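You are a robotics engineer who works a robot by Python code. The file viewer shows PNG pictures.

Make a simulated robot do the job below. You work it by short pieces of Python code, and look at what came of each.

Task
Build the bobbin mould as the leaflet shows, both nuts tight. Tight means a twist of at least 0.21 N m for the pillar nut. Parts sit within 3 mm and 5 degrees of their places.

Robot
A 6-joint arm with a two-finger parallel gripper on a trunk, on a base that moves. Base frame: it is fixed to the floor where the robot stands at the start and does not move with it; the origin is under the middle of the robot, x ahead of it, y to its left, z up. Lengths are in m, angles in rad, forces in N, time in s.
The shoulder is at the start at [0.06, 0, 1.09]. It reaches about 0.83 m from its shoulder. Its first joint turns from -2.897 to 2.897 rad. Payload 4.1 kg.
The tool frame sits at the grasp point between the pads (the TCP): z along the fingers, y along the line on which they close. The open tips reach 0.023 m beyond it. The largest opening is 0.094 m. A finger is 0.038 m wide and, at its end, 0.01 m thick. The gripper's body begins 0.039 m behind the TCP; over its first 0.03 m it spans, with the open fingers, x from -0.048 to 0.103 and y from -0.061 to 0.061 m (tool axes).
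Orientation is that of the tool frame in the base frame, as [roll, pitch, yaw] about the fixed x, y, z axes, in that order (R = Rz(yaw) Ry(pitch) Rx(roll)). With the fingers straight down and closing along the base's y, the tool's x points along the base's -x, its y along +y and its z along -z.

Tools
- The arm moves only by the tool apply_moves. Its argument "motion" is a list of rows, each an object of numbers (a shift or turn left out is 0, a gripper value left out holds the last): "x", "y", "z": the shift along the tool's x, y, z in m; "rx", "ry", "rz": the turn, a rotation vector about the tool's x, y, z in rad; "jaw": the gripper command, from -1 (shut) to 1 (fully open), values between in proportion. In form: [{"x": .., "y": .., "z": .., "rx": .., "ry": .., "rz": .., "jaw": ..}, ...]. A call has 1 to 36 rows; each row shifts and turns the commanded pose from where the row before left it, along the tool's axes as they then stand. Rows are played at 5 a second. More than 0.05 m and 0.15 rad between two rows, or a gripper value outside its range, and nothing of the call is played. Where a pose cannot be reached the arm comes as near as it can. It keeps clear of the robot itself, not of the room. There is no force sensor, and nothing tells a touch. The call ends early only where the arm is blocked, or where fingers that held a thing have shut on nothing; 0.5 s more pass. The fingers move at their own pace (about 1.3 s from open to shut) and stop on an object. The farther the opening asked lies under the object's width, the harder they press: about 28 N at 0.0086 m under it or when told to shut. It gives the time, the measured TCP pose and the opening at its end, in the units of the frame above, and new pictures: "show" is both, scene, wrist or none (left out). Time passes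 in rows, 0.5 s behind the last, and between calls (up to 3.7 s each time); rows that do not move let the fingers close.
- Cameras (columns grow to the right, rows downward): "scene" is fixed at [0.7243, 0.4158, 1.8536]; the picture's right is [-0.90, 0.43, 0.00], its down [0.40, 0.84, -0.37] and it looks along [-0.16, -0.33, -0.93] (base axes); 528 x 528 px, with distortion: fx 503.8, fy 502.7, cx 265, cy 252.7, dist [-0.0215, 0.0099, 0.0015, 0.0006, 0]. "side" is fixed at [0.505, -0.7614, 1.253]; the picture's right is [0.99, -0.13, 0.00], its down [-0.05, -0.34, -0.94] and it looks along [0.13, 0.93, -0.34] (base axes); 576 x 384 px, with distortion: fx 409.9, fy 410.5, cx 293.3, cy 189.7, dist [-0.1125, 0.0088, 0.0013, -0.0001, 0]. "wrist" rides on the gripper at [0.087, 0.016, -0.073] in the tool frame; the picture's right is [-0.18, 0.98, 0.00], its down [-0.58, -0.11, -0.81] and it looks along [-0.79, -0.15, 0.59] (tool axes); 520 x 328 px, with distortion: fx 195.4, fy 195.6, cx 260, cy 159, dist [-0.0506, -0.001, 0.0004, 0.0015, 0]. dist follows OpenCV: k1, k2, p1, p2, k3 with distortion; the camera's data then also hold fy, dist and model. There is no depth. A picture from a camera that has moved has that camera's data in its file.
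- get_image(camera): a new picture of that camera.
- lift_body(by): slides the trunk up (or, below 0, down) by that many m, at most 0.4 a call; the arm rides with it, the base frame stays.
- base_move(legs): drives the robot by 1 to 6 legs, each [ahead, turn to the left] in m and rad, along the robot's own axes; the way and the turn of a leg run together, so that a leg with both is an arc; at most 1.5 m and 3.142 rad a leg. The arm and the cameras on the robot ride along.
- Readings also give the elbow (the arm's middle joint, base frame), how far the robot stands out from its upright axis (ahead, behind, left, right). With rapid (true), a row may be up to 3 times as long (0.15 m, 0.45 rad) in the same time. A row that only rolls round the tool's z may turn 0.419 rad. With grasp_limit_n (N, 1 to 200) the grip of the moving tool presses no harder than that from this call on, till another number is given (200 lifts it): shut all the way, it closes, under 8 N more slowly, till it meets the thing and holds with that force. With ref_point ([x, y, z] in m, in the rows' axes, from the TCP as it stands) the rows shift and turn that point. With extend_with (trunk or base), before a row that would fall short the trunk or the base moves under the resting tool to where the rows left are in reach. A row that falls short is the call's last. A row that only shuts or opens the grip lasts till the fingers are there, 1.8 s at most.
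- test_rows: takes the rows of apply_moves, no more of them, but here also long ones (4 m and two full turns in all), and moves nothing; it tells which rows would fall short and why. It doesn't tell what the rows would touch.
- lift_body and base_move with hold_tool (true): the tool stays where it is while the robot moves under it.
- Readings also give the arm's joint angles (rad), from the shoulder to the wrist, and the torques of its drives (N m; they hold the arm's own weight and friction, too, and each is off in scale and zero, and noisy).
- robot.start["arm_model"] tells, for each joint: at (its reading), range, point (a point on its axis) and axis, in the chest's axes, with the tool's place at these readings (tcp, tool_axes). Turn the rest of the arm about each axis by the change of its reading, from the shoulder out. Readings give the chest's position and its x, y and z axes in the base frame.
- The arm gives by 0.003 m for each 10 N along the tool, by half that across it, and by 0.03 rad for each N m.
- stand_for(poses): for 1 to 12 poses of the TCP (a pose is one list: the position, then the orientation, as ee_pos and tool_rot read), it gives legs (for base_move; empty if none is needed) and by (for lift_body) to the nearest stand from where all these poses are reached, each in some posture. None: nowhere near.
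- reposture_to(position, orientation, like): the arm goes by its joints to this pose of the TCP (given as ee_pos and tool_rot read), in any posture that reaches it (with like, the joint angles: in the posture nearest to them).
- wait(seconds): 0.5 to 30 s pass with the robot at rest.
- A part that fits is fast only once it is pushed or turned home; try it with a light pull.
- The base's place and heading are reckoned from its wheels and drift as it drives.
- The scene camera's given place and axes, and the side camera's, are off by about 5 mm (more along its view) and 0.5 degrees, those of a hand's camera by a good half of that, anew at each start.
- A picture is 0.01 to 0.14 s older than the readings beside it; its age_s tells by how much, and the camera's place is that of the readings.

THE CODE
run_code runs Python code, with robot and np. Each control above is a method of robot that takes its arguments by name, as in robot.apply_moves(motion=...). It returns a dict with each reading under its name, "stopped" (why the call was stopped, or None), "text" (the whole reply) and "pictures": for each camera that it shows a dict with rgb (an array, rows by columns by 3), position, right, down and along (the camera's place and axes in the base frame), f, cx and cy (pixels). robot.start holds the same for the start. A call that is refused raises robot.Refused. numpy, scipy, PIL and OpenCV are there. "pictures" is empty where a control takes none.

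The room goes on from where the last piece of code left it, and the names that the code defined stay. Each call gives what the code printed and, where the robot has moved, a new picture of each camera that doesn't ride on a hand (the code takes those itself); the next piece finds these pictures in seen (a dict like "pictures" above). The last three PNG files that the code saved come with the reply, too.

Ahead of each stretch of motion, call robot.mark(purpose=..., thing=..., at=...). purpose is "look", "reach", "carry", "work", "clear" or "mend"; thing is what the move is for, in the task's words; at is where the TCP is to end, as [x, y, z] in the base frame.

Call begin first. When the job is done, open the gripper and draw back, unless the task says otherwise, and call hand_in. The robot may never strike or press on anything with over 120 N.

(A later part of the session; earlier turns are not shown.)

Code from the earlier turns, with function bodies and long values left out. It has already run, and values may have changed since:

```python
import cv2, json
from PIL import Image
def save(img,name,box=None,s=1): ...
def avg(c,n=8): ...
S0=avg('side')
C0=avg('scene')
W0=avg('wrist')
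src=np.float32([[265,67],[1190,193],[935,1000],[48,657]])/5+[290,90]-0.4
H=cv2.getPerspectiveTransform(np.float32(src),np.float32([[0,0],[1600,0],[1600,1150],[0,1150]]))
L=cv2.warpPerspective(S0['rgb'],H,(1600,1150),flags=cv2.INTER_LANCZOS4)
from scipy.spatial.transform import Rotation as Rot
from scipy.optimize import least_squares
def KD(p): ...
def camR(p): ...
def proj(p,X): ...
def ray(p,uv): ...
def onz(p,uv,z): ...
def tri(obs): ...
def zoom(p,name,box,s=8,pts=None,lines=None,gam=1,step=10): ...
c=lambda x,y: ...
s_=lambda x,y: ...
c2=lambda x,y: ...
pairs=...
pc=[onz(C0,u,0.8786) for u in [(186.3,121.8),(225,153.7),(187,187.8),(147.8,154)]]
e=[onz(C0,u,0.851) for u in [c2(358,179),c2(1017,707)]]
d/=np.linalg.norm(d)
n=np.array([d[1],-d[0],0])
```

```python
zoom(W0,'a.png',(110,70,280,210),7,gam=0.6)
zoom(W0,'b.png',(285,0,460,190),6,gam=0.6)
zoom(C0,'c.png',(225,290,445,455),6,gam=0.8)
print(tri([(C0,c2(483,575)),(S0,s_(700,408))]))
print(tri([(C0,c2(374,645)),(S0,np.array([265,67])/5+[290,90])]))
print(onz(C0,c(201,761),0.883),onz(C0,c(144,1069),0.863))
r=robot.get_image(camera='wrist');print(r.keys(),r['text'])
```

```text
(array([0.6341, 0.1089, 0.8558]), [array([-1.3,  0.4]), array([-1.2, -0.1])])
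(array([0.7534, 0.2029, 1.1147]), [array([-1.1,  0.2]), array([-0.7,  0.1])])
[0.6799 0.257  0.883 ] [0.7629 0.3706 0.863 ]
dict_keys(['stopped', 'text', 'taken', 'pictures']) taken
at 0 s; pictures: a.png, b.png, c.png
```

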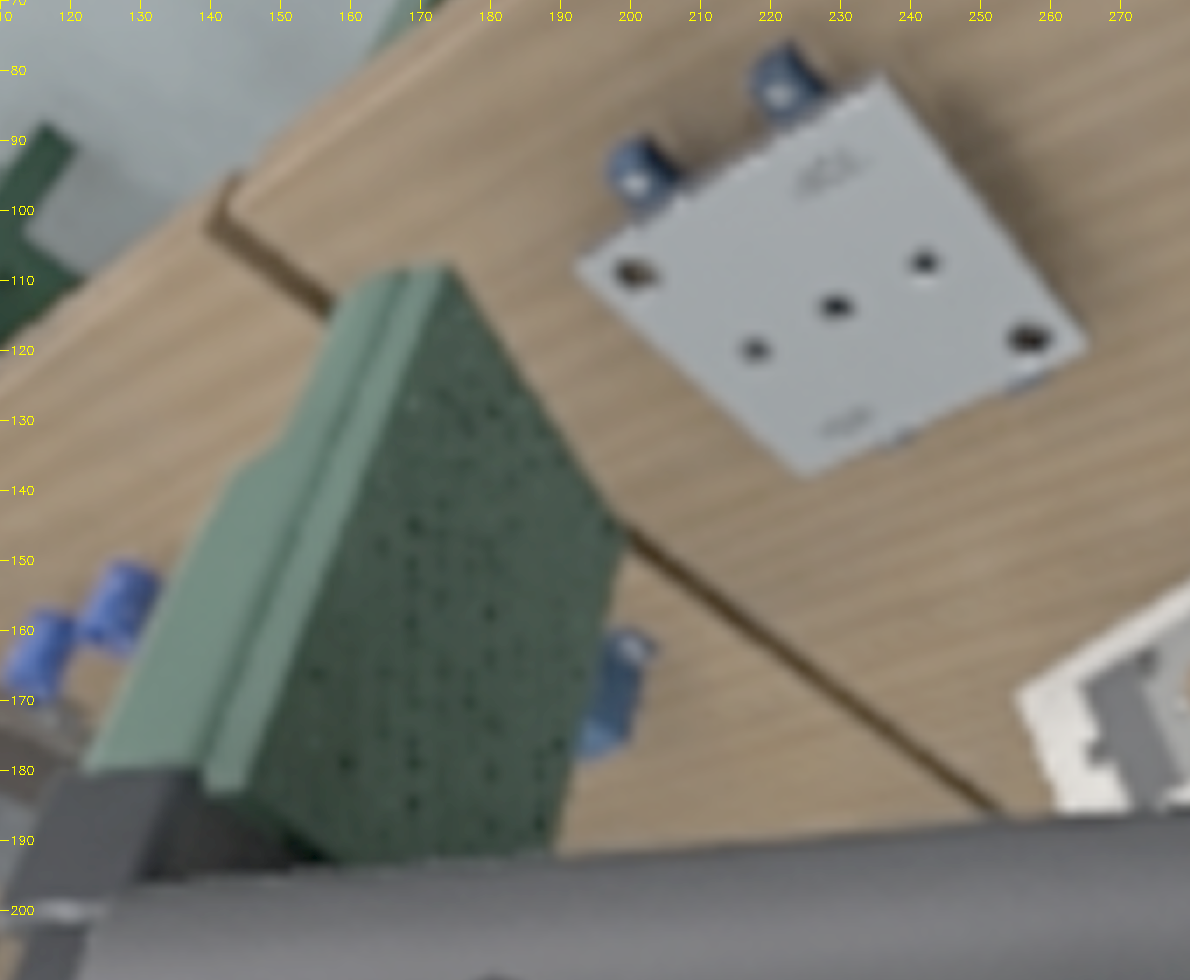

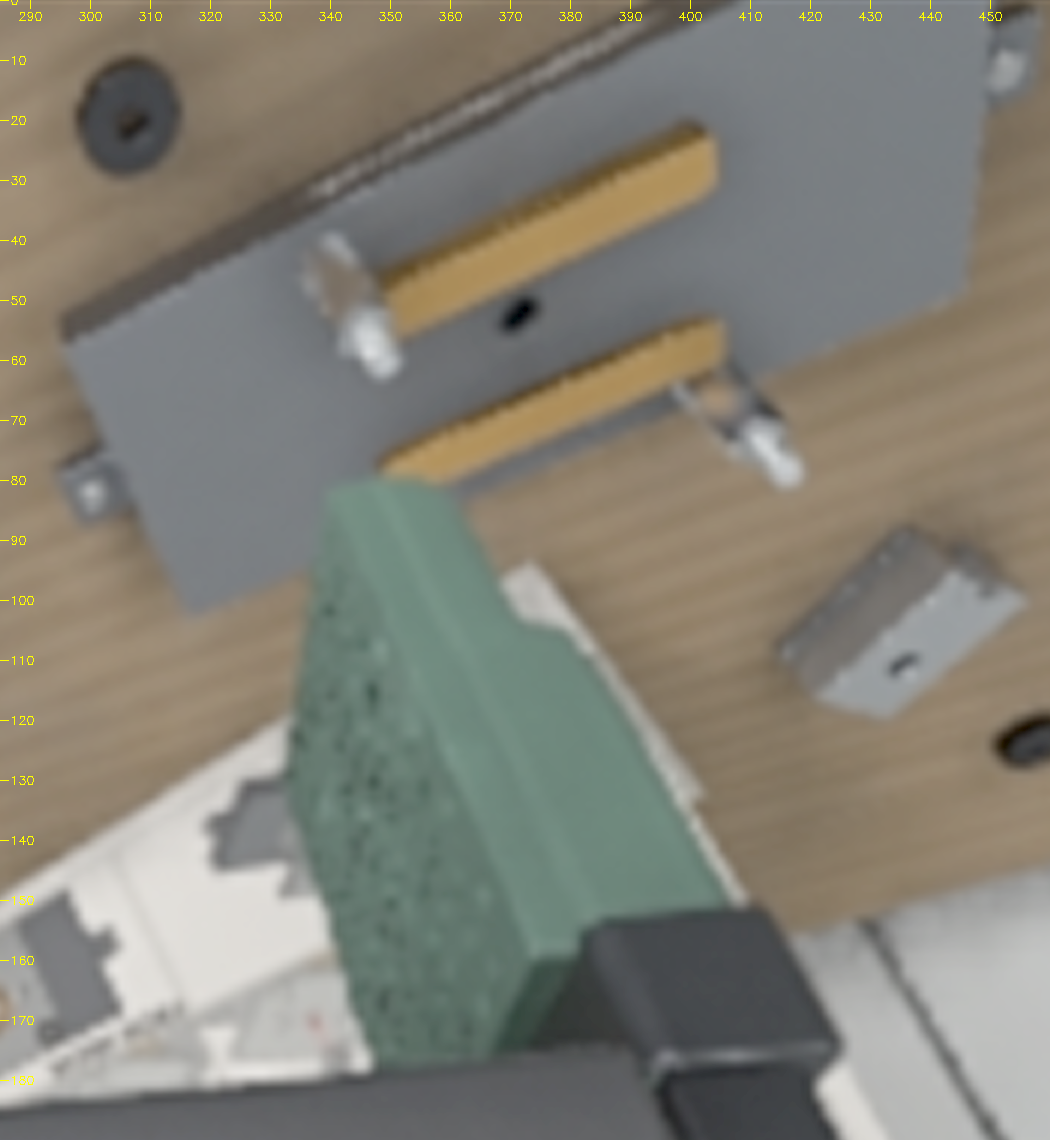

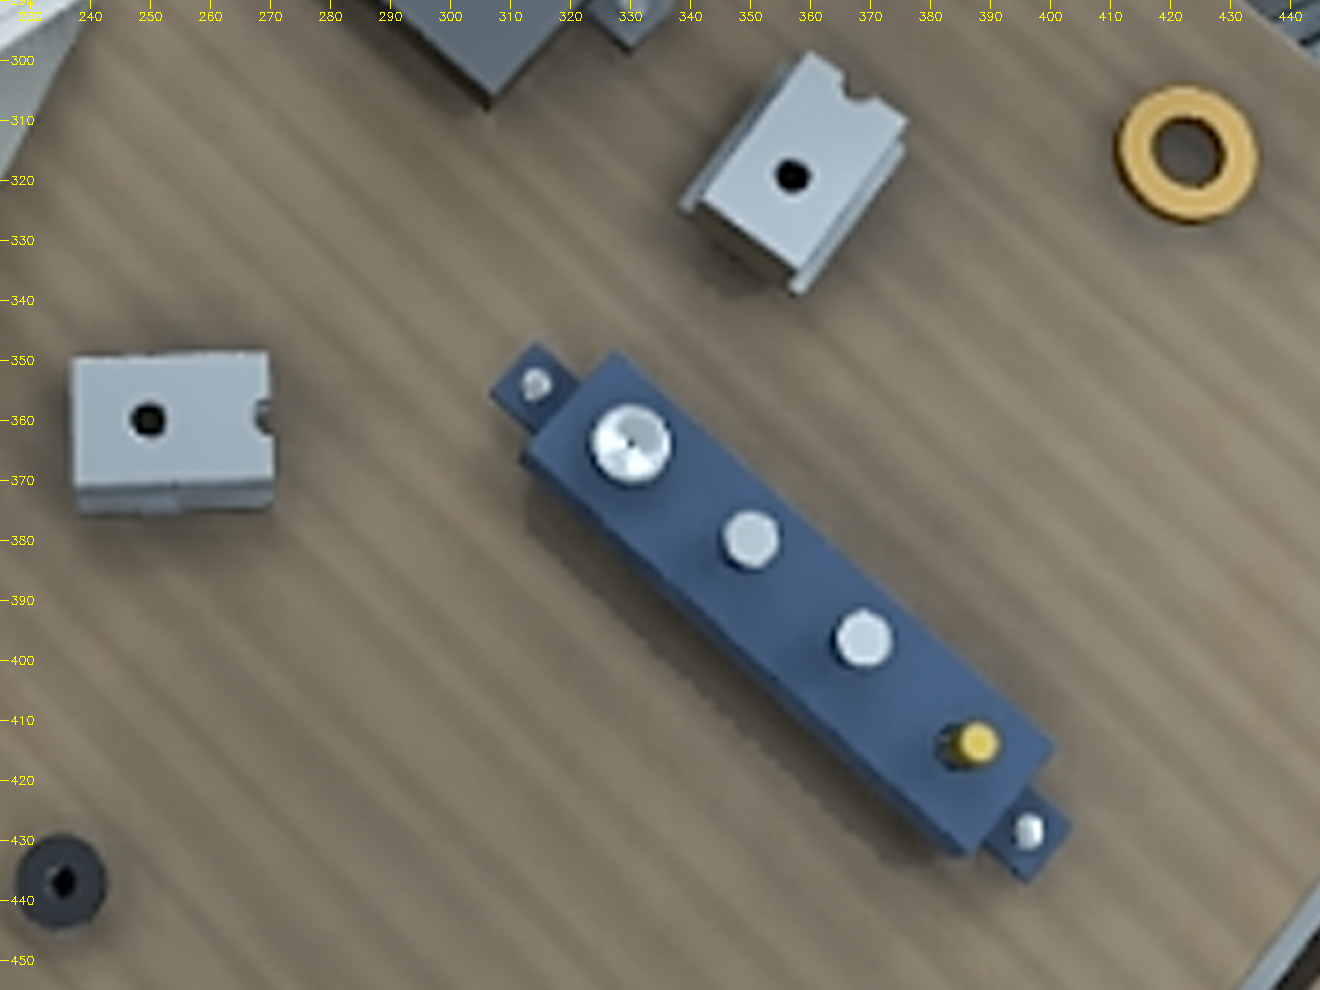

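```python
from scipy.spatial.transform import Slerp
def RR(rpy): return Rot.from_euler('xyz',rpy).as_matrix()
def Rz(a): return Rot.from_euler('z',a).as_matrix()
RD=np.diag([-1.,1,-1])
def down(yaw): return Rz(yaw)@RD
class St: pass
st=St(); st.p=np.array(robot.start['ee_pos'],float); st.R=RR(robot.start['tool_rot']); st.op=0.094; st.last=robot.start
def jaw(op): return float(np.clip(op/0.047-1,-1,1))
def poses_to_rows(poses,p=None,R=None):
    p=st.p if p is None else p; R=st.R if R is None else R
    rows=[]
    for q,Q,op in poses:
        d=R.T@(q-p); rv=Rot.from_matrix(R.T@Q).as_rotvec()
        row=dict(zip(['x','y','z','rx','ry','rz'],map(float,[*d,*rv])))
        if op is not None: row['jaw']=jaw(op)
        rows.append(row); p,R=q,Q
    return rows
def plan(wps,p=None,R=None):
    # waypoint: (pos, R or None, opening or None, step per row)
    p=st.p if p is None else p; R=st.R if R is None else R
    out=[]
    for q,Q,op,step in wps:
        q=np.array(q,float); Q=R if Q is None else Q
        rv=Rot.from_matrix(R.T@Q).as_rotvec()
        n=max(1,int(np.ceil(max(np.linalg.norm(q-p)/step,np.linalg.norm(rv)/0.145)-1e-6)))
        for i in range(1,n+1):
            t=i/n; out.append((p+(q-p)*t,R@Rot.from_rotvec(rv*t).as_matrix(),op))
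        p,R=q,Q
    return out
def report(r):
    st.last=r
    e=np.array(r['ee_pos'])-st.p; er=Rot.from_matrix(RR(r['tool_rot'])@st.R.T).as_rotvec()
    print('t',r['t'],'stop',r['stopped'],'pos',r['ee_pos'],'err mm',np.round(e*1e3,1),'rot err',np.round(er,4),'open',r['opening'])
    print('  q',r['joint angles'],'tau',r['joint torques'],'chest',r['chest position'])
def play(poses,**kw):
    rows=poses_to_rows(poses)
    r=robot.apply_moves(motion=rows,**kw)
    st.p,st.R=poses[-1][0].copy(),poses[-1][1].copy()
    report(r); return r
def go(wps,**kw): return play(plan(wps),**kw)
V={}
def snap(name,cams=('wrist','scene','side'),n=6):
    for cam in cams:
        ims=[]
        for i in range(n if cam=='wrist' else 2):
            p=robot.get_image(camera=cam)['pictures'][cam]; ims.append(p['rgb'].astype(float))
        p=dict(p); p['rgb']=np.clip(np.mean(ims,0),0,255).astype(np.uint8)
        p.update(cam=cam,tp=np.array(st.last['ee_pos']),tR=RR(st.last['tool_rot']),op=st.last['opening'])
        V[{'wrist':'w','scene':'c','side':'s'}[cam]+name]=p
for k,p,cam in [('w0',W0,'wrist'),('c0',C0,'scene'),('s0',S0,'side')]:
    p.update(cam=cam,tp=st.p.copy(),tR=st.R.copy(),op=0.0941); V[k]=p
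YAW=np.radians(21.2)
robot.mark(purpose='reach',thing='core pin',at=[0.50,0.455,0.917])
r=go([((0.475,0.065,1.02),down(YAW),None,0.04)])
print(r['text'])
snap('1')
zoom(V['w1'],'a.png',(100,0,420,200),4,gam=0.7,step=20)
```

```text
t 1.9 stop None pos [0.474, 0.0641, 1.0204] err mm [-1.  -0.9  0.4] rot err [-0.0027  0.0054  0.0016] open 0.0941
  q [-0.155, 0.318, 0.0, 1.915, -0.003, 0.915, -0.213] tau [-0.17, -13.09, -0.02, -8.01, 0.14, -0.03, -0.02] chest [-0.0006, 0.0001, 1.0889]
t: 1.9
ee_pos: [0.474, 0.0641, 1.0204]
tool_rot: [-3.141, -0.006, -2.77]
opening: 0.0941
joint angles: [-0.155, 0.318, 0.0, 1.915, -0.003, 0.915, -0.213]
joint torques: [-0.17, -13.09, -0.02, -8.01, 0.14, -0.03, -0.02]
elbow: [0.1885, 0.0208, 1.375]
joints allow a turn about the tool's z of: [3.142, -2.793]
trunk travel left (down, up): [-0.52, 0.07]
robot x, y, heading: [0.0001, 0.0019, -0.004]
stands out: [0.525, 0.255, 0.276, 0.268]
chest position: [-0.0006, 0.0001, 1.0889]
chest axes: [[1.0, 0.0, 0.0002], [0.0, 1.0, 0.0003], [-0.0002, -0.0003, 1.0]]
at 2 s; pictures: scene, side, a.png
```

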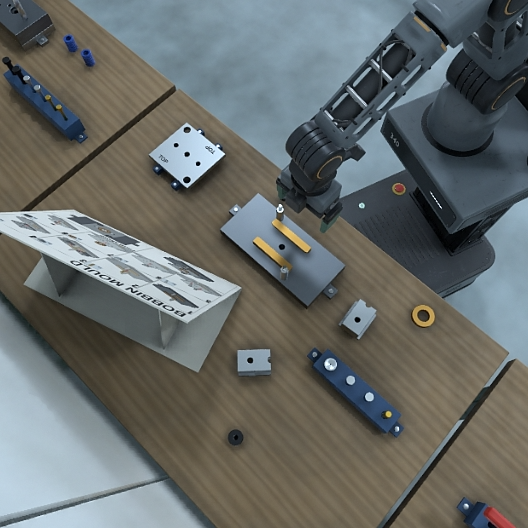

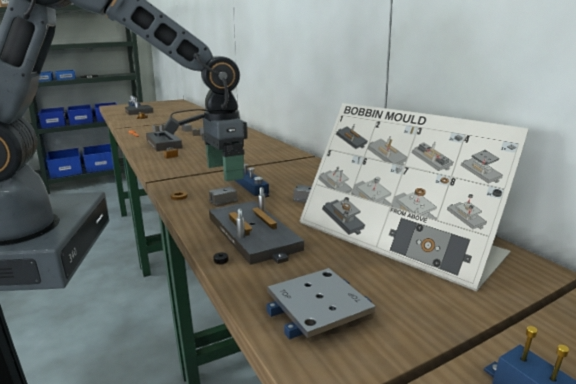

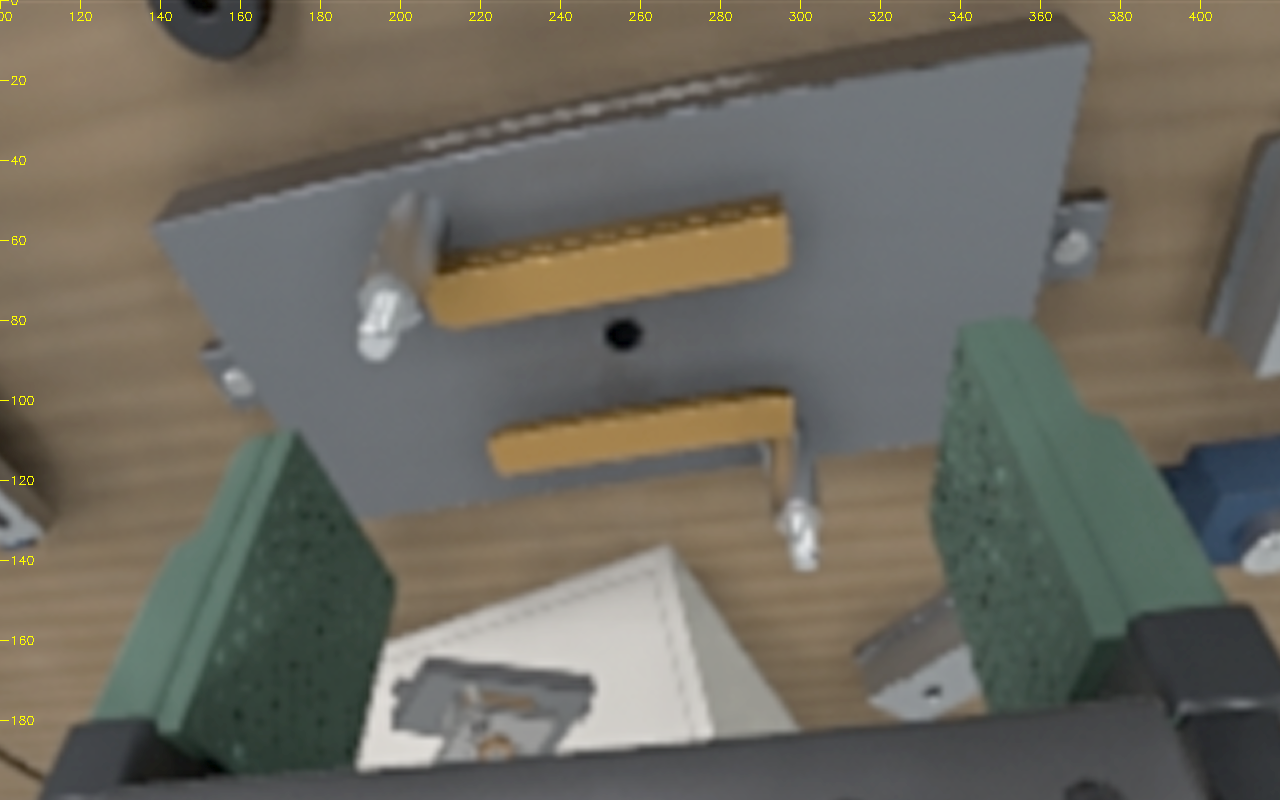

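```python
r=go([((0.478,0.385,0.985),None,0.036,0.045)])
snap('2')
zoom(V['w2'],'a.png',(60,0,380,200),4,gam=0.7,step=20)
zoom(V['s1'],'b.png',(150,50,270,200),7,gam=0.6)
zoom(V['c2'],'c.png',(300,290,440,450),7,gam=0.6)
```

```text
t 4.0 stop None pos [0.4748, 0.3841, 0.9868] err mm [-3.2 -0.9  1.8] rot err [-0.0039  0.0028  0.0016] open 0.0363
  q [-0.749, 0.801, 0.0, 1.23, -0.003, 1.115, 0.38] tau [-0.24, -19.99, 0.44, -8.85, 0.23, -0.04, -0.01] chest [-0.0005, 0.0002, 1.0889]
at 4 s; pictures: scene, side, a.png, b.png, c.png
```

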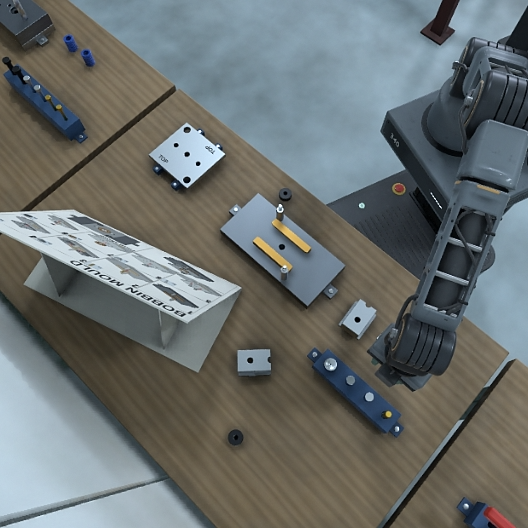

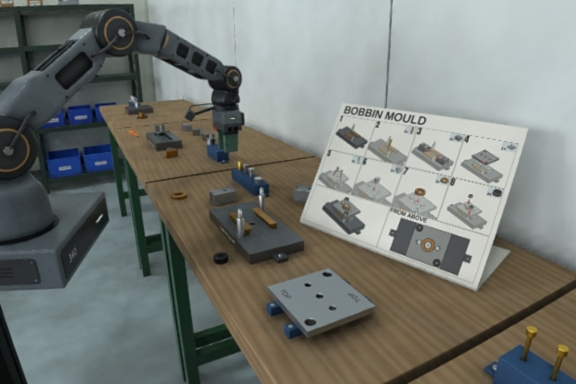

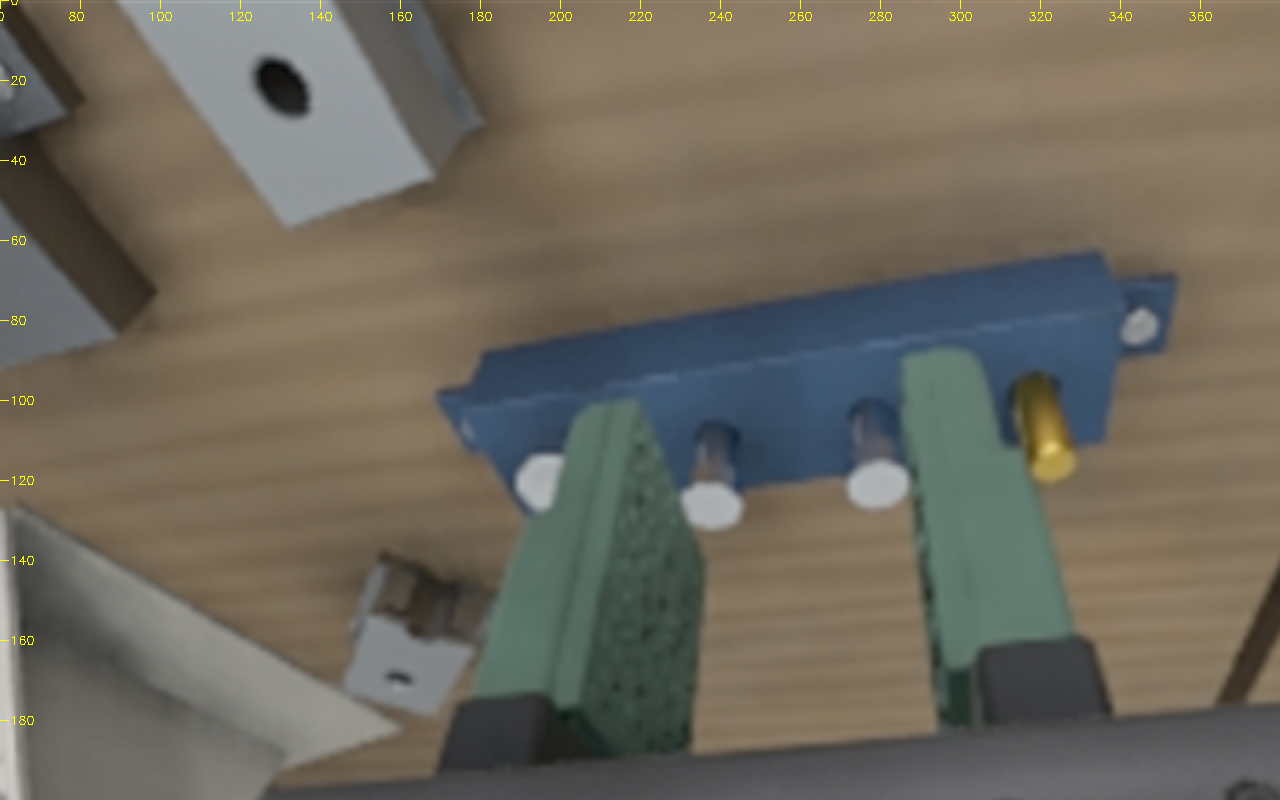

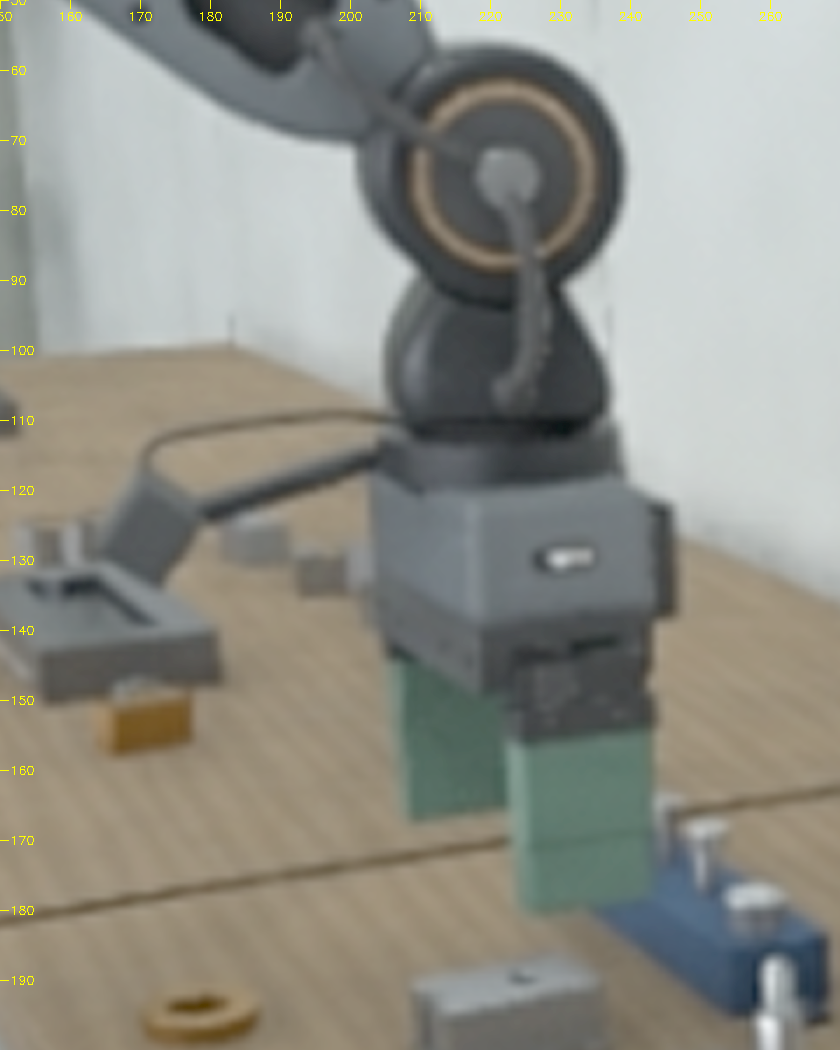

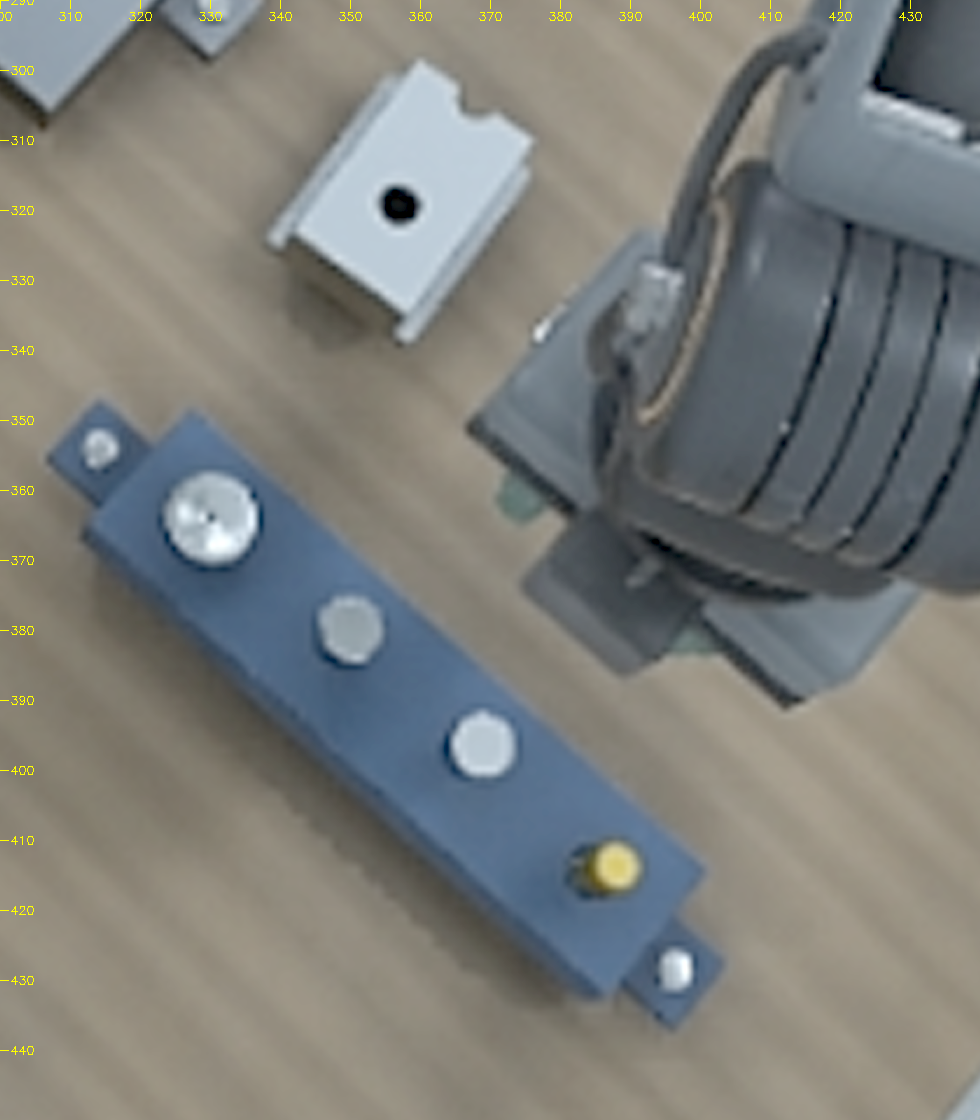

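```python
# nominal mount of the wrist camera
Ms=[(V[k]['tR'].T@camR(V[k]),V[k]['tR'].T@(V[k]['position']-V[k]['tp'])) for k in ['w0','w1','w2']]
for m in Ms: print(Rot.from_matrix(m[0]).as_rotvec(),m[1])
MR=Rot.from_matrix([m[0] for m in Ms]).mean().as_matrix(); Mp=np.mean([m[1] for m in Ms],0)
OBS=[]
def add(v,org,s,**kw):
    for k,u in kw.items(): OBS.append((v,k,np.array(org)+np.array(u)/s))
add('w0',(110,70),7,plA=(634,274),plm=(756,350),plc=(835,306),plp=(924,262),plB=(1028,339),pc1=(574,266),pc2=(880,76),pc3=(1089,348),pc4=(808,478),fLn=(451,263),fLf=(628,532))
add('w0',(285,0),6,fRn=(327,487),fRf=(287,762),hole=(519,313),b1=(67,348),b2=(190,615),b4=(967,290),s2hole=(904,664))
add('w1',(100,0),4,b1=(157,229),b3=(1090,44),hole=(623,333),sc1=(237,383),sc2=(1071,246),s2hole=(933,691))
add('w2',(60,0),4,s1hole=(282,87),s1a=(290,228),s1b=(433,178),b4=(118,335),p1=(712,505),p2=(877,484),core=(1052,464),rs=(1139,325),s2hole=(399,679),fLn=(637,400),fLf=(706,572),fRn=(902,357))
add('c0',(140,110),10,plA=(467,195),plm=(357,346),plc=(465,438),plp=(576,532),plB=(464,693),pc1=(463,117),pc2=(853,437),pc3=(470,778),pc4=(78,441))
add('c0',(210,180),8,b1=(384,98),b2=(78,392),b3=(1080,682),b4=(777,1008),hole=(573,532),sc1=(203,231),sc2=(964,883))
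add('c0',(225,290),6,s1hole=(792,175),s1a=(704,198),s1b=(800,270),p1=(751,539),p2=(864,638),core=(979,742),rs=(1028,830),s2hole=(149,419),bush=(631,442))
add('s0',(195,150),9,b1=(497,935),b2=(976,813),b3=(125,543),hole=(512,660),core=(400,100),p1=(503,163),p2=(452,128),bush=(567,253),s1hole=(267,357),s2hole=(1025,341))
add('s0',(255,258),9,pc1=(473,661),pc2=(108,257),pc3=(660,86),pc4=(1083,429),plA=(494,572),plB=(646,143),plc=(578,337),plm=(694,446),plp=(474,237))
add('s0',(85,0),8,oLn=(581,1021),oLf=(799,1020),fRf=(857,918))
add('s1',(150,50),7,oLn=(533,913),oLf=(655,902),oRn=(403,816))
def fpt(k,op,fp):
    sy=-1 if k[1]=='L' else 1; sx=1 if k[2]=='n' else -1
    return np.array([sx*(0.019+fp[0]),sy*(op/2+fp[1]+(0.01 if k[0]=='o' else 0)),0.023+fp[2]])
CAL={'wrist':np.zeros(6),'scene':np.zeros(6),'side':np.zeros(6)}; DV={}
def cam(v,cal=None,dv=None):
    cal=CAL if cal is None else cal; dv=DV if dv is None else dv
    p=dict(V[v]); c_=cal[p['cam']]; R=camR(p); o=p['position']+R@c_[:3]; R=R@Rot.from_rotvec(c_[3:]).as_matrix()
    if v in dv:
        D=Rot.from_rotvec(dv[v][3:]).as_matrix(); o=p['tp']+D@(o-p['tp'])+dv[v][:3]; R=D@R; p['tp']=p['tp']+dv[v][:3]; p['tR']=D@p['tR']
    p['position']=o; p['right'],p['down'],p['along']=R.T; return p
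isf=lambda k:k[0] in 'fo' and k[1] in 'LR'
def BA():
    names=sorted({k for v,k,u in OBS if not isf(k)})
    ws=sorted({v for v,k,u in OBS if v[0]=='w'})
    X0=[tri([(cam(v),u) for v,k,u in OBS if k==n])[0] for n in names]
    def un(x):
        cal={'wrist':x[:6],'scene':x[6:12],'side':x[12:18]}; fp=x[18:21]
        dv={w:x[21+6*i:27+6*i] for i,w in enumerate(ws)}
        return cal,fp,dv,dict(zip(names,x[21+6*len(ws):].reshape(-1,3)))
    def f(x):
        cal,fp,dv,X=un(x); cs={v:cam(v,cal,dv) for v in {o[0] for o in OBS}}; r=[]
        for v,k,u in OBS:
            p=cs[v]; Y=p['tp']+p['tR']@fpt(k,p['op'],fp) if isf(k) else X[k]
            r+=list((proj(p,Y)[0]-u)/(0.6 if isf(k) else 0.35))
        r+=list(cal['wrist']/[.003,.003,.004,.005,.005,.005])+list(cal['scene']/[.005,.005,.008,.009,.009,.009])+list(cal['side']/[.005,.005,.008,.009,.009,.009])+list(fp/0.0004)
        for w in ws: r+=list(dv[w]/[.0003,.0003,.0003,.001,.001,.001])
        for g in (['b1','b2','b3','b4'],['pc1','pc2','pc3','pc4'],['p1','p2'],['s1hole','s2hole']):
            z=np.array([X[k][2] for k in g]); r+=list((z-z.mean())/0.0002)
        return np.array(r)
    s=least_squares(f,np.r_[np.zeros(21+6*len(ws)),np.ravel(X0)],loss='soft_l1',x_scale=0.001)
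    cal,fp,dv,X=un(s.x); sd=np.sqrt(np.diag(np.linalg.inv(s.jac.T@s.jac)))
    print(cal,fp,dv); r=f(s.x)
    for i,(v,k,u) in enumerate(OBS):
        if np.abs(r[2*i:2*i+2]).max()>1.8: print('res',v,k,r[2*i:2*i+2])
    for k,e in un(sd)[3].items(): print(k,X[k],e*1e3)
    CAL.update(cal); DV.update(dv); return X
X=BA()
```

```text
[-0.678  -0.8155  1.6116] [ 0.0871  0.0158 -0.0725]
[-0.6766 -0.8176  1.6138] [ 0.0882  0.017  -0.0719]
[-0.6768 -0.8177  1.6119] [ 0.0871  0.0181 -0.0725]
{'wrist': array([ 0.0002,  0.0011,  0.0038,  0.0007,  0.0068, -0.0005]), 'scene': array([-0.0006,  0.0004, -0.0032, -0.0027, -0.0053,  0.0058]), 'side': array([ 0.0004,  0.0009,  0.0011, -0.0011,  0.002 ,  0.0082])} [-0.0004  0.0005 -0.    ] {'w0': array([-0.    ,  0.0001, -0.0001, -0.    ,  0.0003,  0.0002]), 'w1': array([ 0.0001, -0.0001,  0.0002, -0.0001, -0.0005, -0.    ]), 'w2': array([-0.0001,  0.    , -0.0001,  0.0001,  0.0002,  0.    ])}
res w0 pc4 [-2.1409 -0.3944]
res w0 fLn [ 2.7364 -0.5465]
res w0 fLf [2.5565 0.3658]
res w0 fRf [-0.088   4.4892]
res w2 fLf [-1.1054 -2.3024]
res w2 fRn [-4.7391  0.4683]
res c0 b1 [-0.5835  2.665 ]
res s1 oLf [-0.2196 -1.955 ]
b1 [ 0.5158 -0.0666  0.8719] [0.8459 0.8692 0.9625]
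b2 [ 0.6261 -0.0248  0.8719] [1.0134 1.0056 0.97  ]
b3 [0.4265 0.1657 0.8719] [0.6886 0.719  0.969 ]
b4 [0.5374 0.2087 0.872 ] [0.7877 0.8793 0.9665]
bush [0.5547 0.3316 0.8911] [1.0014 0.9211 1.4896]
core [0.5067 0.4569 0.9083] [0.9196 0.7637 1.2671]
hole [0.5258 0.0699 0.8725] [0.8201 0.708  1.1838]
p1 [0.538  0.3751 0.9077] [0.9174 0.6431 1.1227]
p2 [0.5223 0.4159 0.9078] [0.8902 0.6642 1.1257]
pc1 [ 0.5857 -0.3078  0.8762] [1.1732 1.2798 1.1493]
pc2 [ 0.5389 -0.1888  0.8763] [0.9873 1.046  1.1349]
pc3 [ 0.6512 -0.1456  0.8763] [1.1667 1.0977 1.1399]
pc4 [ 0.6978 -0.2652  0.8762] [1.4107 1.3532 1.151 ]
plA [ 0.5925 -0.288   0.8767] [1.1754 1.1859 1.2768]
plB [ 0.6439 -0.1659  0.8768] [1.1564 1.0877 1.2028]
plc [ 0.6183 -0.2269  0.8769] [1.1617 1.1279 1.2349]
plm [ 0.6314 -0.2604  0.8768] [1.2233 1.1661 1.2623]
plp [ 0.6056 -0.1929  0.8769] [1.102  1.0628 1.1897]
rs [0.4941 0.489  0.8558] [0.9297 0.9093 1.5632]
s1a [0.4933 0.2717 0.8821] [0.8166 0.8002 1.3014]
s1b [0.4769 0.3063 0.8819] [0.8094 0.7076 1.4109]
s1hole [0.4633 0.2778 0.881 ] [0.7044 0.6881 1.0576]
s2hole [0.6874 0.2567 0.881 ] [0.9657 0.9378 1.0587]
sc1 [ 0.5747 -0.0585  0.8615] [1.0917 1.0092 1.5003]
sc2 [0.4768 0.1979 0.8611] [0.7818 0.8201 1.3318]
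at 4 s; pictures: none, as the robot has not moved
```

```python
MR,Mp=Ms[0]
def toolpose(p):
    R=camR(p)@MR.T; return p['position']-R@Mp,R
def now():
    p=robot.get_image(camera='wrist')['pictures']['wrist']; tp,tR=toolpose(p)
    print('  rest',tp,'err mm',np.round((tp-st.p)*1e3,1),'rot',Rot.from_matrix(tR@st.R.T).as_rotvec()); return tp,tR
for k in ['w0','w1','w2']: print(k,toolpose(V[k])[0],V[k]['tp'])
now();now()
r=robot.get_image(camera='wrist');print(r['taken'] if not isinstance(r['taken'],dict) else r['taken'].keys())
old=V['w2']; snap('2')
print(np.abs(old['rgb'].astype(float)-V['w2']['rgb']).mean(), old['position'],V['w2']['position'])
print(cv2.phaseCorrelate(old['rgb'][:80,100:400].mean(2),V['w2']['rgb'][:80,100:400].mean(2)))
for n in '012':
    tp,tR=toolpose(V['w'+n])
    for c_ in 'wcs': V[c_+n].update(tp=tp,tR=tR)
def fingers(p,op=None):
    op=p['op'] if op is None else op; L=[]
    for sy in (-1,1):
        for yy in (op/2,op/2+0.01):
            L.append([(0.019,sy*yy,-0.023),(0.019,sy*yy,0.023),(-0.019,sy*yy,0.023),(-0.019,sy*yy,-0.023)])
    return [proj(p,p['tp']+np.array(l)@p['tR'].T) for l in L]
p=cam('w2');zoom(p,'a.png',(170,60,360,200),6,lines=fingers(p),gam=.7)
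p=cam('w1');zoom(p,'b.png',(120,60,420,200),4,lines=fingers(p),gam=.7)
p=cam('s0');zoom(p,'c.png',(140,70,210,140),12,lines=fingers(p),gam=.7)
```

```text
w0 [ 0.4129 -0.1184  1.1628] [ 0.4129 -0.1184  1.1628]
w1 [0.4726 0.0645 1.0198] [0.474  0.0641 1.0204]
w2 [0.4741 0.386  0.9869] [0.4748 0.3841 0.9868]
  rest [0.4741 0.386  0.9869] err mm [-3.9  1.   1.9] rot [-0.0052  0.0017  0.0003]
  rest [0.4741 0.386  0.9869] err mm [-3.9  1.   1.9] rot [-0.0052  0.0017  0.0003]

2.495032051282051 [0.3873 0.3696 1.0596] [0.3873 0.3696 1.0596]
((0.012852581975806743, 0.005869570237983623), 1.0012411689311012)
at 4 s; pictures: a.png, b.png, c.png
```

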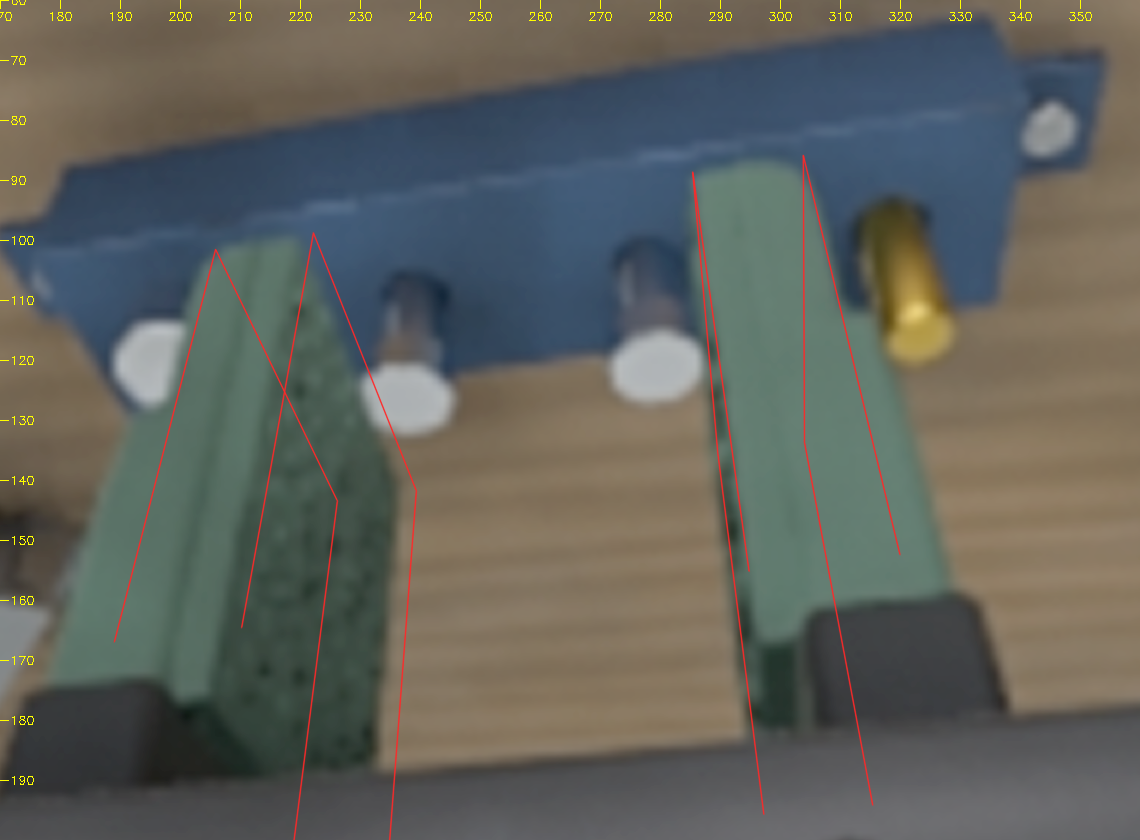

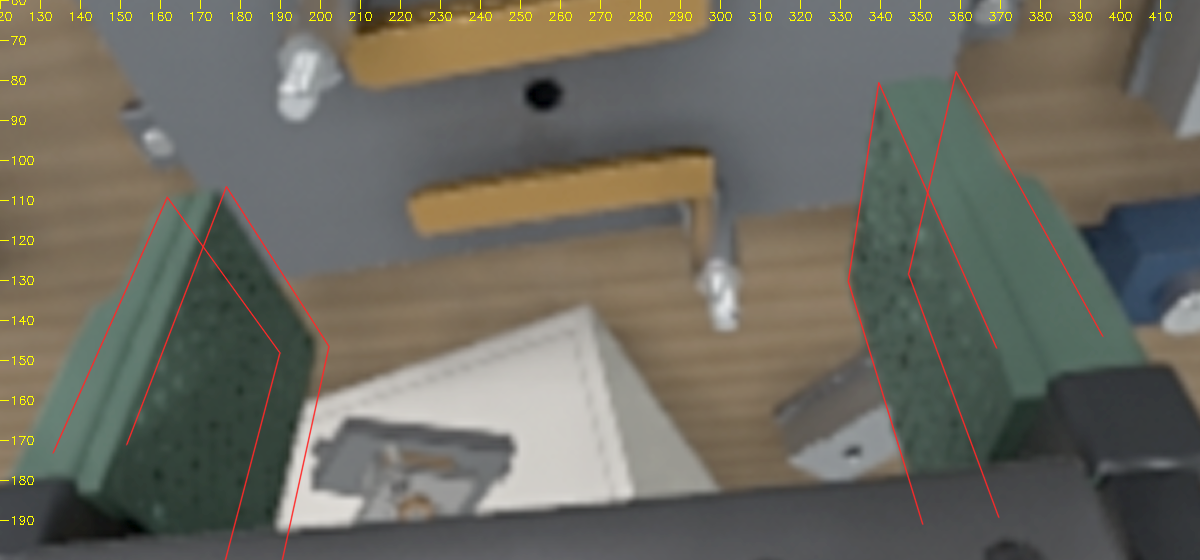

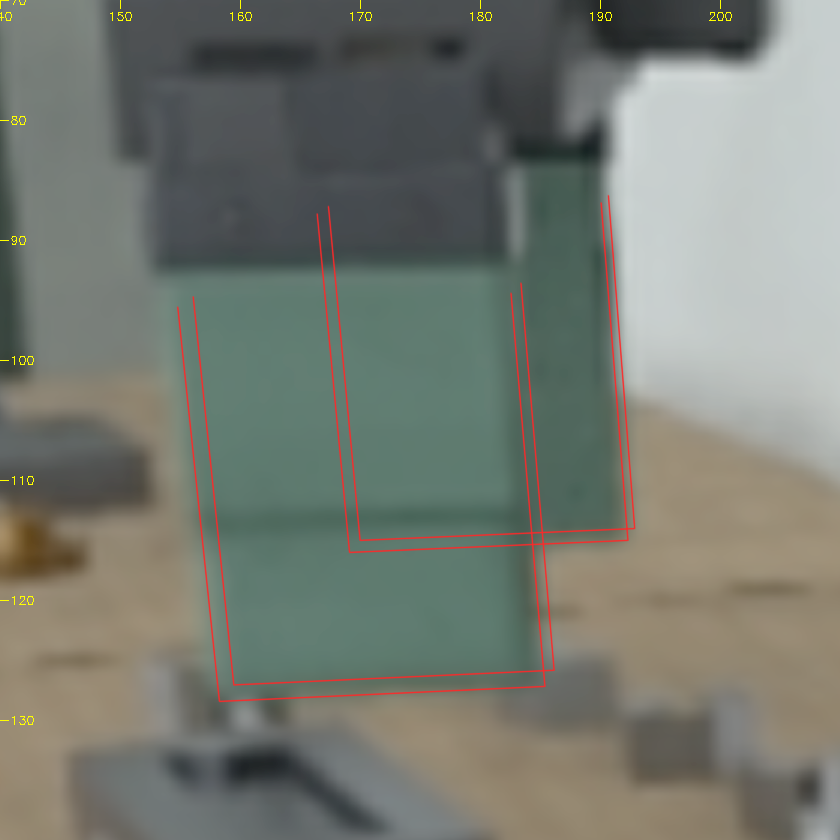

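```python
def snap(name,cams=('wrist','scene','side'),n=6):
    for cam_ in cams:
        ims=[]
        for i in range(n if cam_=='wrist' else 2):
            p=robot.get_image(camera=cam_)['pictures'][cam_]; ims.append(p['rgb'].astype(float))
        p=dict(p); p['rgb']=np.clip(np.mean(ims,0),0,255).astype(np.uint8)
        if cam_=='wrist': tp,tR=toolpose(p)
        p.update(cam=cam_,tp=tp,tR=tR,op=st.last['opening'])
        V[{'wrist':'w','scene':'c','side':'s'}[cam_]+name]=p
    print('  rest',tp,'err mm',np.round((tp-st.p)*1e3,1),'rot',Rot.from_matrix(tR@st.R.T).as_rotvec())
AM=robot.start['arm_model']
def FK(q,chest=(0,0,1.089),jac=False):
    R=np.eye(3);t=np.array(chest,float);J=[]
    for i in range(7):
        a=np.array(AM['axis'][i]);o=np.array(AM['point'][i])
        J.append((R@a,R@o+t))
        D=Rot.from_rotvec(a*(q[i]-AM['at'][i])).as_matrix()
        t=t+R@(o-D@o);R=R@D
    p=R@np.array(AM['tcp'])+t;Q=R@np.array(AM['tool_axes']).T
    if jac: return p,Q,np.array([np.r_[np.cross(a,p-o),a] for a,o in J]).T,J
    return p,Q
for q in ([-0.155, 0.318, 0.0, 1.915, -0.003, 0.915, -0.213],[-0.749, 0.801, 0.0, 1.23, -0.003, 1.115, 0.38]): print(FK(q)[0])
X=BA()
```

```text
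[0.4739 0.0643 1.0187]
[0.4752 0.3854 0.9862]
{'wrist': array([ 0.0012,  0.0013,  0.0034,  0.0019,  0.0056, -0.0008]), 'scene': array([-0.0004,  0.0001, -0.0036, -0.0031, -0.0048,  0.006 ]), 'side': array([-0.0001,  0.0011,  0.0022, -0.0009,  0.0018,  0.0085])} [-0.0005  0.001  -0.    ] {'w0': array([-0.0001,  0.0001, -0.0001,  0.    ,  0.0004,  0.0003]), 'w1': array([ 0.0001, -0.0001,  0.0002, -0.0001, -0.0005, -0.    ]), 'w2': array([-0.0001,  0.    , -0.0001,  0.0002,  0.0002,  0.    ])}
res w0 pc4 [-2.1266 -0.3758]
res w0 fRf [-1.0801  4.3234]
res w2 fLf [ 0.3261 -2.5008]
res c0 b1 [-0.6366  2.6117]
b1 [ 0.5153 -0.0661  0.872 ] [0.8521 0.7751 0.9248]
b2 [ 0.6255 -0.0243  0.872 ] [1.0436 0.9495 0.9342]
b3 [0.426  0.1663 0.872 ] [0.6924 0.6427 0.9308]
b4 [0.5369 0.2091 0.8721] [0.7933 0.7977 0.9265]
bush [0.5541 0.3322 0.8912] [1.004  0.8531 1.4519]
core [0.5062 0.4576 0.9085] [0.9183 0.6796 1.2228]
hole [0.5252 0.0704 0.8726] [0.8355 0.6227 1.1381]
p1 [0.5375 0.3758 0.9078] [0.9282 0.5425 1.0745]
p2 [0.5218 0.4166 0.9079] [0.8938 0.5703 1.0774]
pc1 [ 0.5851 -0.3072  0.8763] [1.2007 1.2388 1.1367]
pc2 [ 0.5384 -0.1882  0.8763] [1.0127 0.9801 1.122 ]
pc3 [ 0.6505 -0.145   0.8764] [1.1973 1.0326 1.1271]
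pc4 [ 0.6971 -0.2646  0.8763] [1.444  1.3077 1.1387]
plA [ 0.5919 -0.2874  0.8768] [1.2023 1.1349 1.2656]
plB [ 0.6433 -0.1653  0.8768] [1.1876 1.023  1.192 ]
plc [ 0.6176 -0.2264  0.8769] [1.1895 1.0665 1.2235]
plm [ 0.6308 -0.2598  0.8769] [1.2511 1.1094 1.2517]
plp [ 0.605  -0.1924  0.8769] [1.1296 0.9975 1.1778]
rs [0.4936 0.4896 0.8559] [0.9302 0.8341 1.5229]
s1a [0.4928 0.2723 0.8822] [0.8143 0.7182 1.2701]
s1b [0.4764 0.3069 0.882 ] [0.8065 0.6171 1.3842]
s1hole [0.4628 0.2783 0.881 ] [0.691  0.6022 1.0098]
s2hole [0.6869 0.2571 0.881 ] [0.9919 0.8662 1.0095]
sc1 [ 0.5741 -0.058   0.8616] [1.1136 0.9469 1.4822]
sc2 [0.4762 0.1985 0.8613] [0.7871 0.7414 1.2889]
at 4 s; pictures: none, as the robot has not moved
```

```python
r=robot.test_rows(motion=[{'x':0.0}]);print(r)
dvec=((X['b3']-X['b1'])+(X['b4']-X['b2'])+(X['sc2']-X['sc1']));YAW=np.arctan2(dvec[1],dvec[0])-np.pi/2;print(np.degrees(YAW))
N=Rz(YAW)[:,0];D=Rz(YAW)[:,1];Z=np.array([0,0,1.])
M=np.mean([X[k] for k in ['b1','b2','b3','b4']],0);print(M)
def mf(p): return Rz(YAW).T@(p-M)
def wf(n,d,z): return M+n*N+d*D+z*Z
for k in X: print(k,np.round(mf(X[k])*1e3,1))
print('edge',[mf(onz(cam('c0'),u,0.85)) for u in [c2(358,179),c2(1017,707)]])
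def IK(p,R,q0=None,chest=(0,0,1.089)):
    q0=np.array(st.last['joint angles'] if q0 is None else q0,float);idx=[0,1,3,4,5,6]
    def f(x):
        q=np.zeros(7);q[idx]=x;a,B=FK(q,chest);return np.r_[a-p,0.3*Rot.from_matrix(B@R.T).as_rotvec()]
    s=least_squares(f,q0[idx]);q=np.zeros(7);q[idx]=s.x;return q,round(float(np.linalg.norm(s.fun)),4)
for sg in (1,-1):
    RH=np.array([np.cross(sg*Z,N),sg*Z,N]).T
    for p in (wf(-0.06,0,0.037),wf(-0.135,-0.31,0)):
        print(sg,p,IK(p,RH,[0,0.8,0,2,0,-1,sg*1.5]),IK(p,RH,[0,0.8,0,2,0,-1,sg*1.5],(0,0,0.9)))
        print(robot.stand_for(poses=[list(p)+list(Rot.from_matrix(RH).as_euler('xyz'))])['text'])
```

```text
{'stopped': None, 'text': 'every row is in reach', 'every row is in reach': '', 'pictures': {}}
20.89471702912864
[0.5259 0.0713 0.872 ]
b1 [ -58.9 -124.5   -0. ]
b2 [  59.  -124.8   -0.1]
b3 [-59.4 124.5  -0. ]
b4 [ 59.4 124.8   0.1]
bush [119.4 233.7  19.1]
core [119.4 367.9  36.4]
hole [-0.9 -0.5  0.6]
p1 [119.4 280.3  35.8]
p2 [119.3 324.1  35.9]
pc1 [ -79.7 -374.7    4.3]
pc2 [ -80.9 -246.8    4.3]
pc3 [  39.3 -246.5    4.3]
pc4 [  40.1 -374.9    4.3]
plA [ -66.2 -358.7    4.8]
plB [  25.3 -262.9    4.8]
plc [ -20.4 -310.8    4.9]
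plm [ -20.1 -346.7    4.9]
plp [ -20.1 -274.5    4.9]
rs [119.  402.4 -16.1]
s1a [ 40.8 199.6  10.2]
s1b [ 37.8 237.8  10. ]
s1hole [ 14.9 216.    9. ]
s2hole [216.7 116.2   9. ]
sc1 [  -1.1 -138.   -10.4]
sc2 [ -1.  136.5 -10.7]
edge [array([-0.1449, -0.4761, -0.022 ]), array([-0.1466,  0.4789, -0.022 ])]
1 [0.4698 0.0499 0.909 ] (array([ 0.0542,  0.9295,  0.    ,  2.3989, -0.4254, -1.7414,  1.494 ]), 0.0) (array([ 0.0542,  0.1375,  0.    ,  2.5988, -0.4511, -1.2024,  1.7435]), 0.0)
legs: []
by: 0.0
1 [ 0.5103 -0.2665  0.872 ] (array([ 0.8579,  1.1534,  0.    ,  1.6832, -1.2374, -1.4682,  1.8584]), 0.0) (array([ 0.8579,  0.6383,  0.    ,  1.9012, -1.28  , -1.3764,  2.1442]), 0.0)
legs: []
by: 0.0
-1 [0.4698 0.0499 0.909 ] (array([ 0.0542,  0.9295,  0.    ,  2.3989, -0.4254, -1.7414, -1.6476]), 0.0) (array([ 0.0542,  0.1375,  0.    ,  2.5988, -0.4511, -1.2024, -1.3981]), 0.0)
legs: []
by: 0.0
-1 [ 0.5103 -0.2665  0.872 ] (array([ 0.8579,  1.1534,  0.    ,  1.6832, -1.2374, -1.4682, -1.2832]), 0.0) (array([ 0.8579,  0.6383,  0.    ,  1.9012, -1.28  , -1.3764, -0.9974]), 0.0)
legs: []
by: 0.0
at 4 s; pictures: scene, side
```

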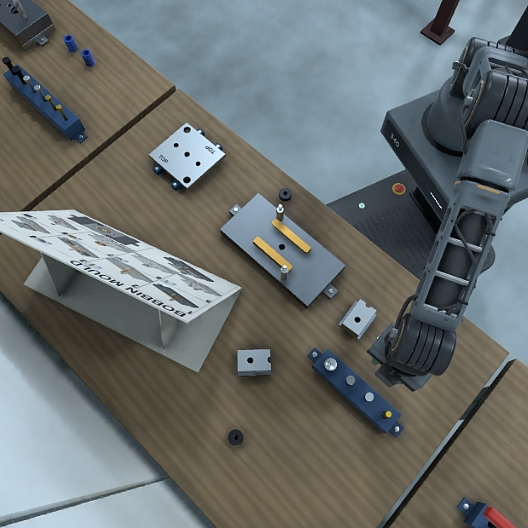

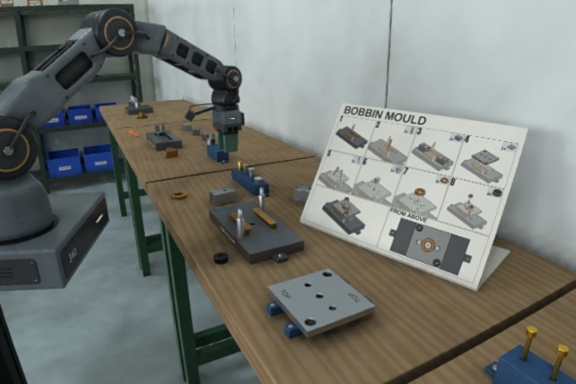

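```python
def sync(w=1.0):
    p=robot.get_image(camera='wrist')['pictures']['wrist']; tp,tR=toolpose(p)
    mp=(tp+np.array(st.last['ee_pos']))/2; mR=Rot.from_matrix([tR,RR(st.last['tool_rot'])]).mean().as_matrix()
    st.p=st.p+w*(mp-st.p); st.R=Rot.from_rotvec(w*Rot.from_matrix(mR@st.R.T).as_rotvec()).as_matrix()@st.R
sync()
r=go([((0.5062,0.4576,0.955),down(YAW),0.030,0.035),((0.5062,0.4576,0.941),None,None,0.01)])
snap('3')
p=cam('w3');zoom(p,'a.png',(120,0,380,190),5,lines=fingers(p),pts=proj(p,[X[k] for k in ['core','p1','p2','rs']]),gam=.7)
```

```text
t 5.5 stop None pos [0.5083, 0.4568, 0.9399] err mm [ 2.1 -0.8 -1.1] rot err [ 0.0076 -0.0014 -0.0001] open 0.0301
  q [-0.794, 1.211, 0.0, 0.611, 0.003, 1.314, 0.431] tau [-0.04, -23.33, 0.2, -9.09, 0.13, -0.02, 0.01] chest [-0.0005, 0.0004, 1.0889]
  rest [0.5081 0.4575 0.9408] err mm [ 1.9 -0.1 -0.2] rot [ 0.0042 -0.0029 -0.0022]
at 5 s; pictures: scene, side, a.png
```

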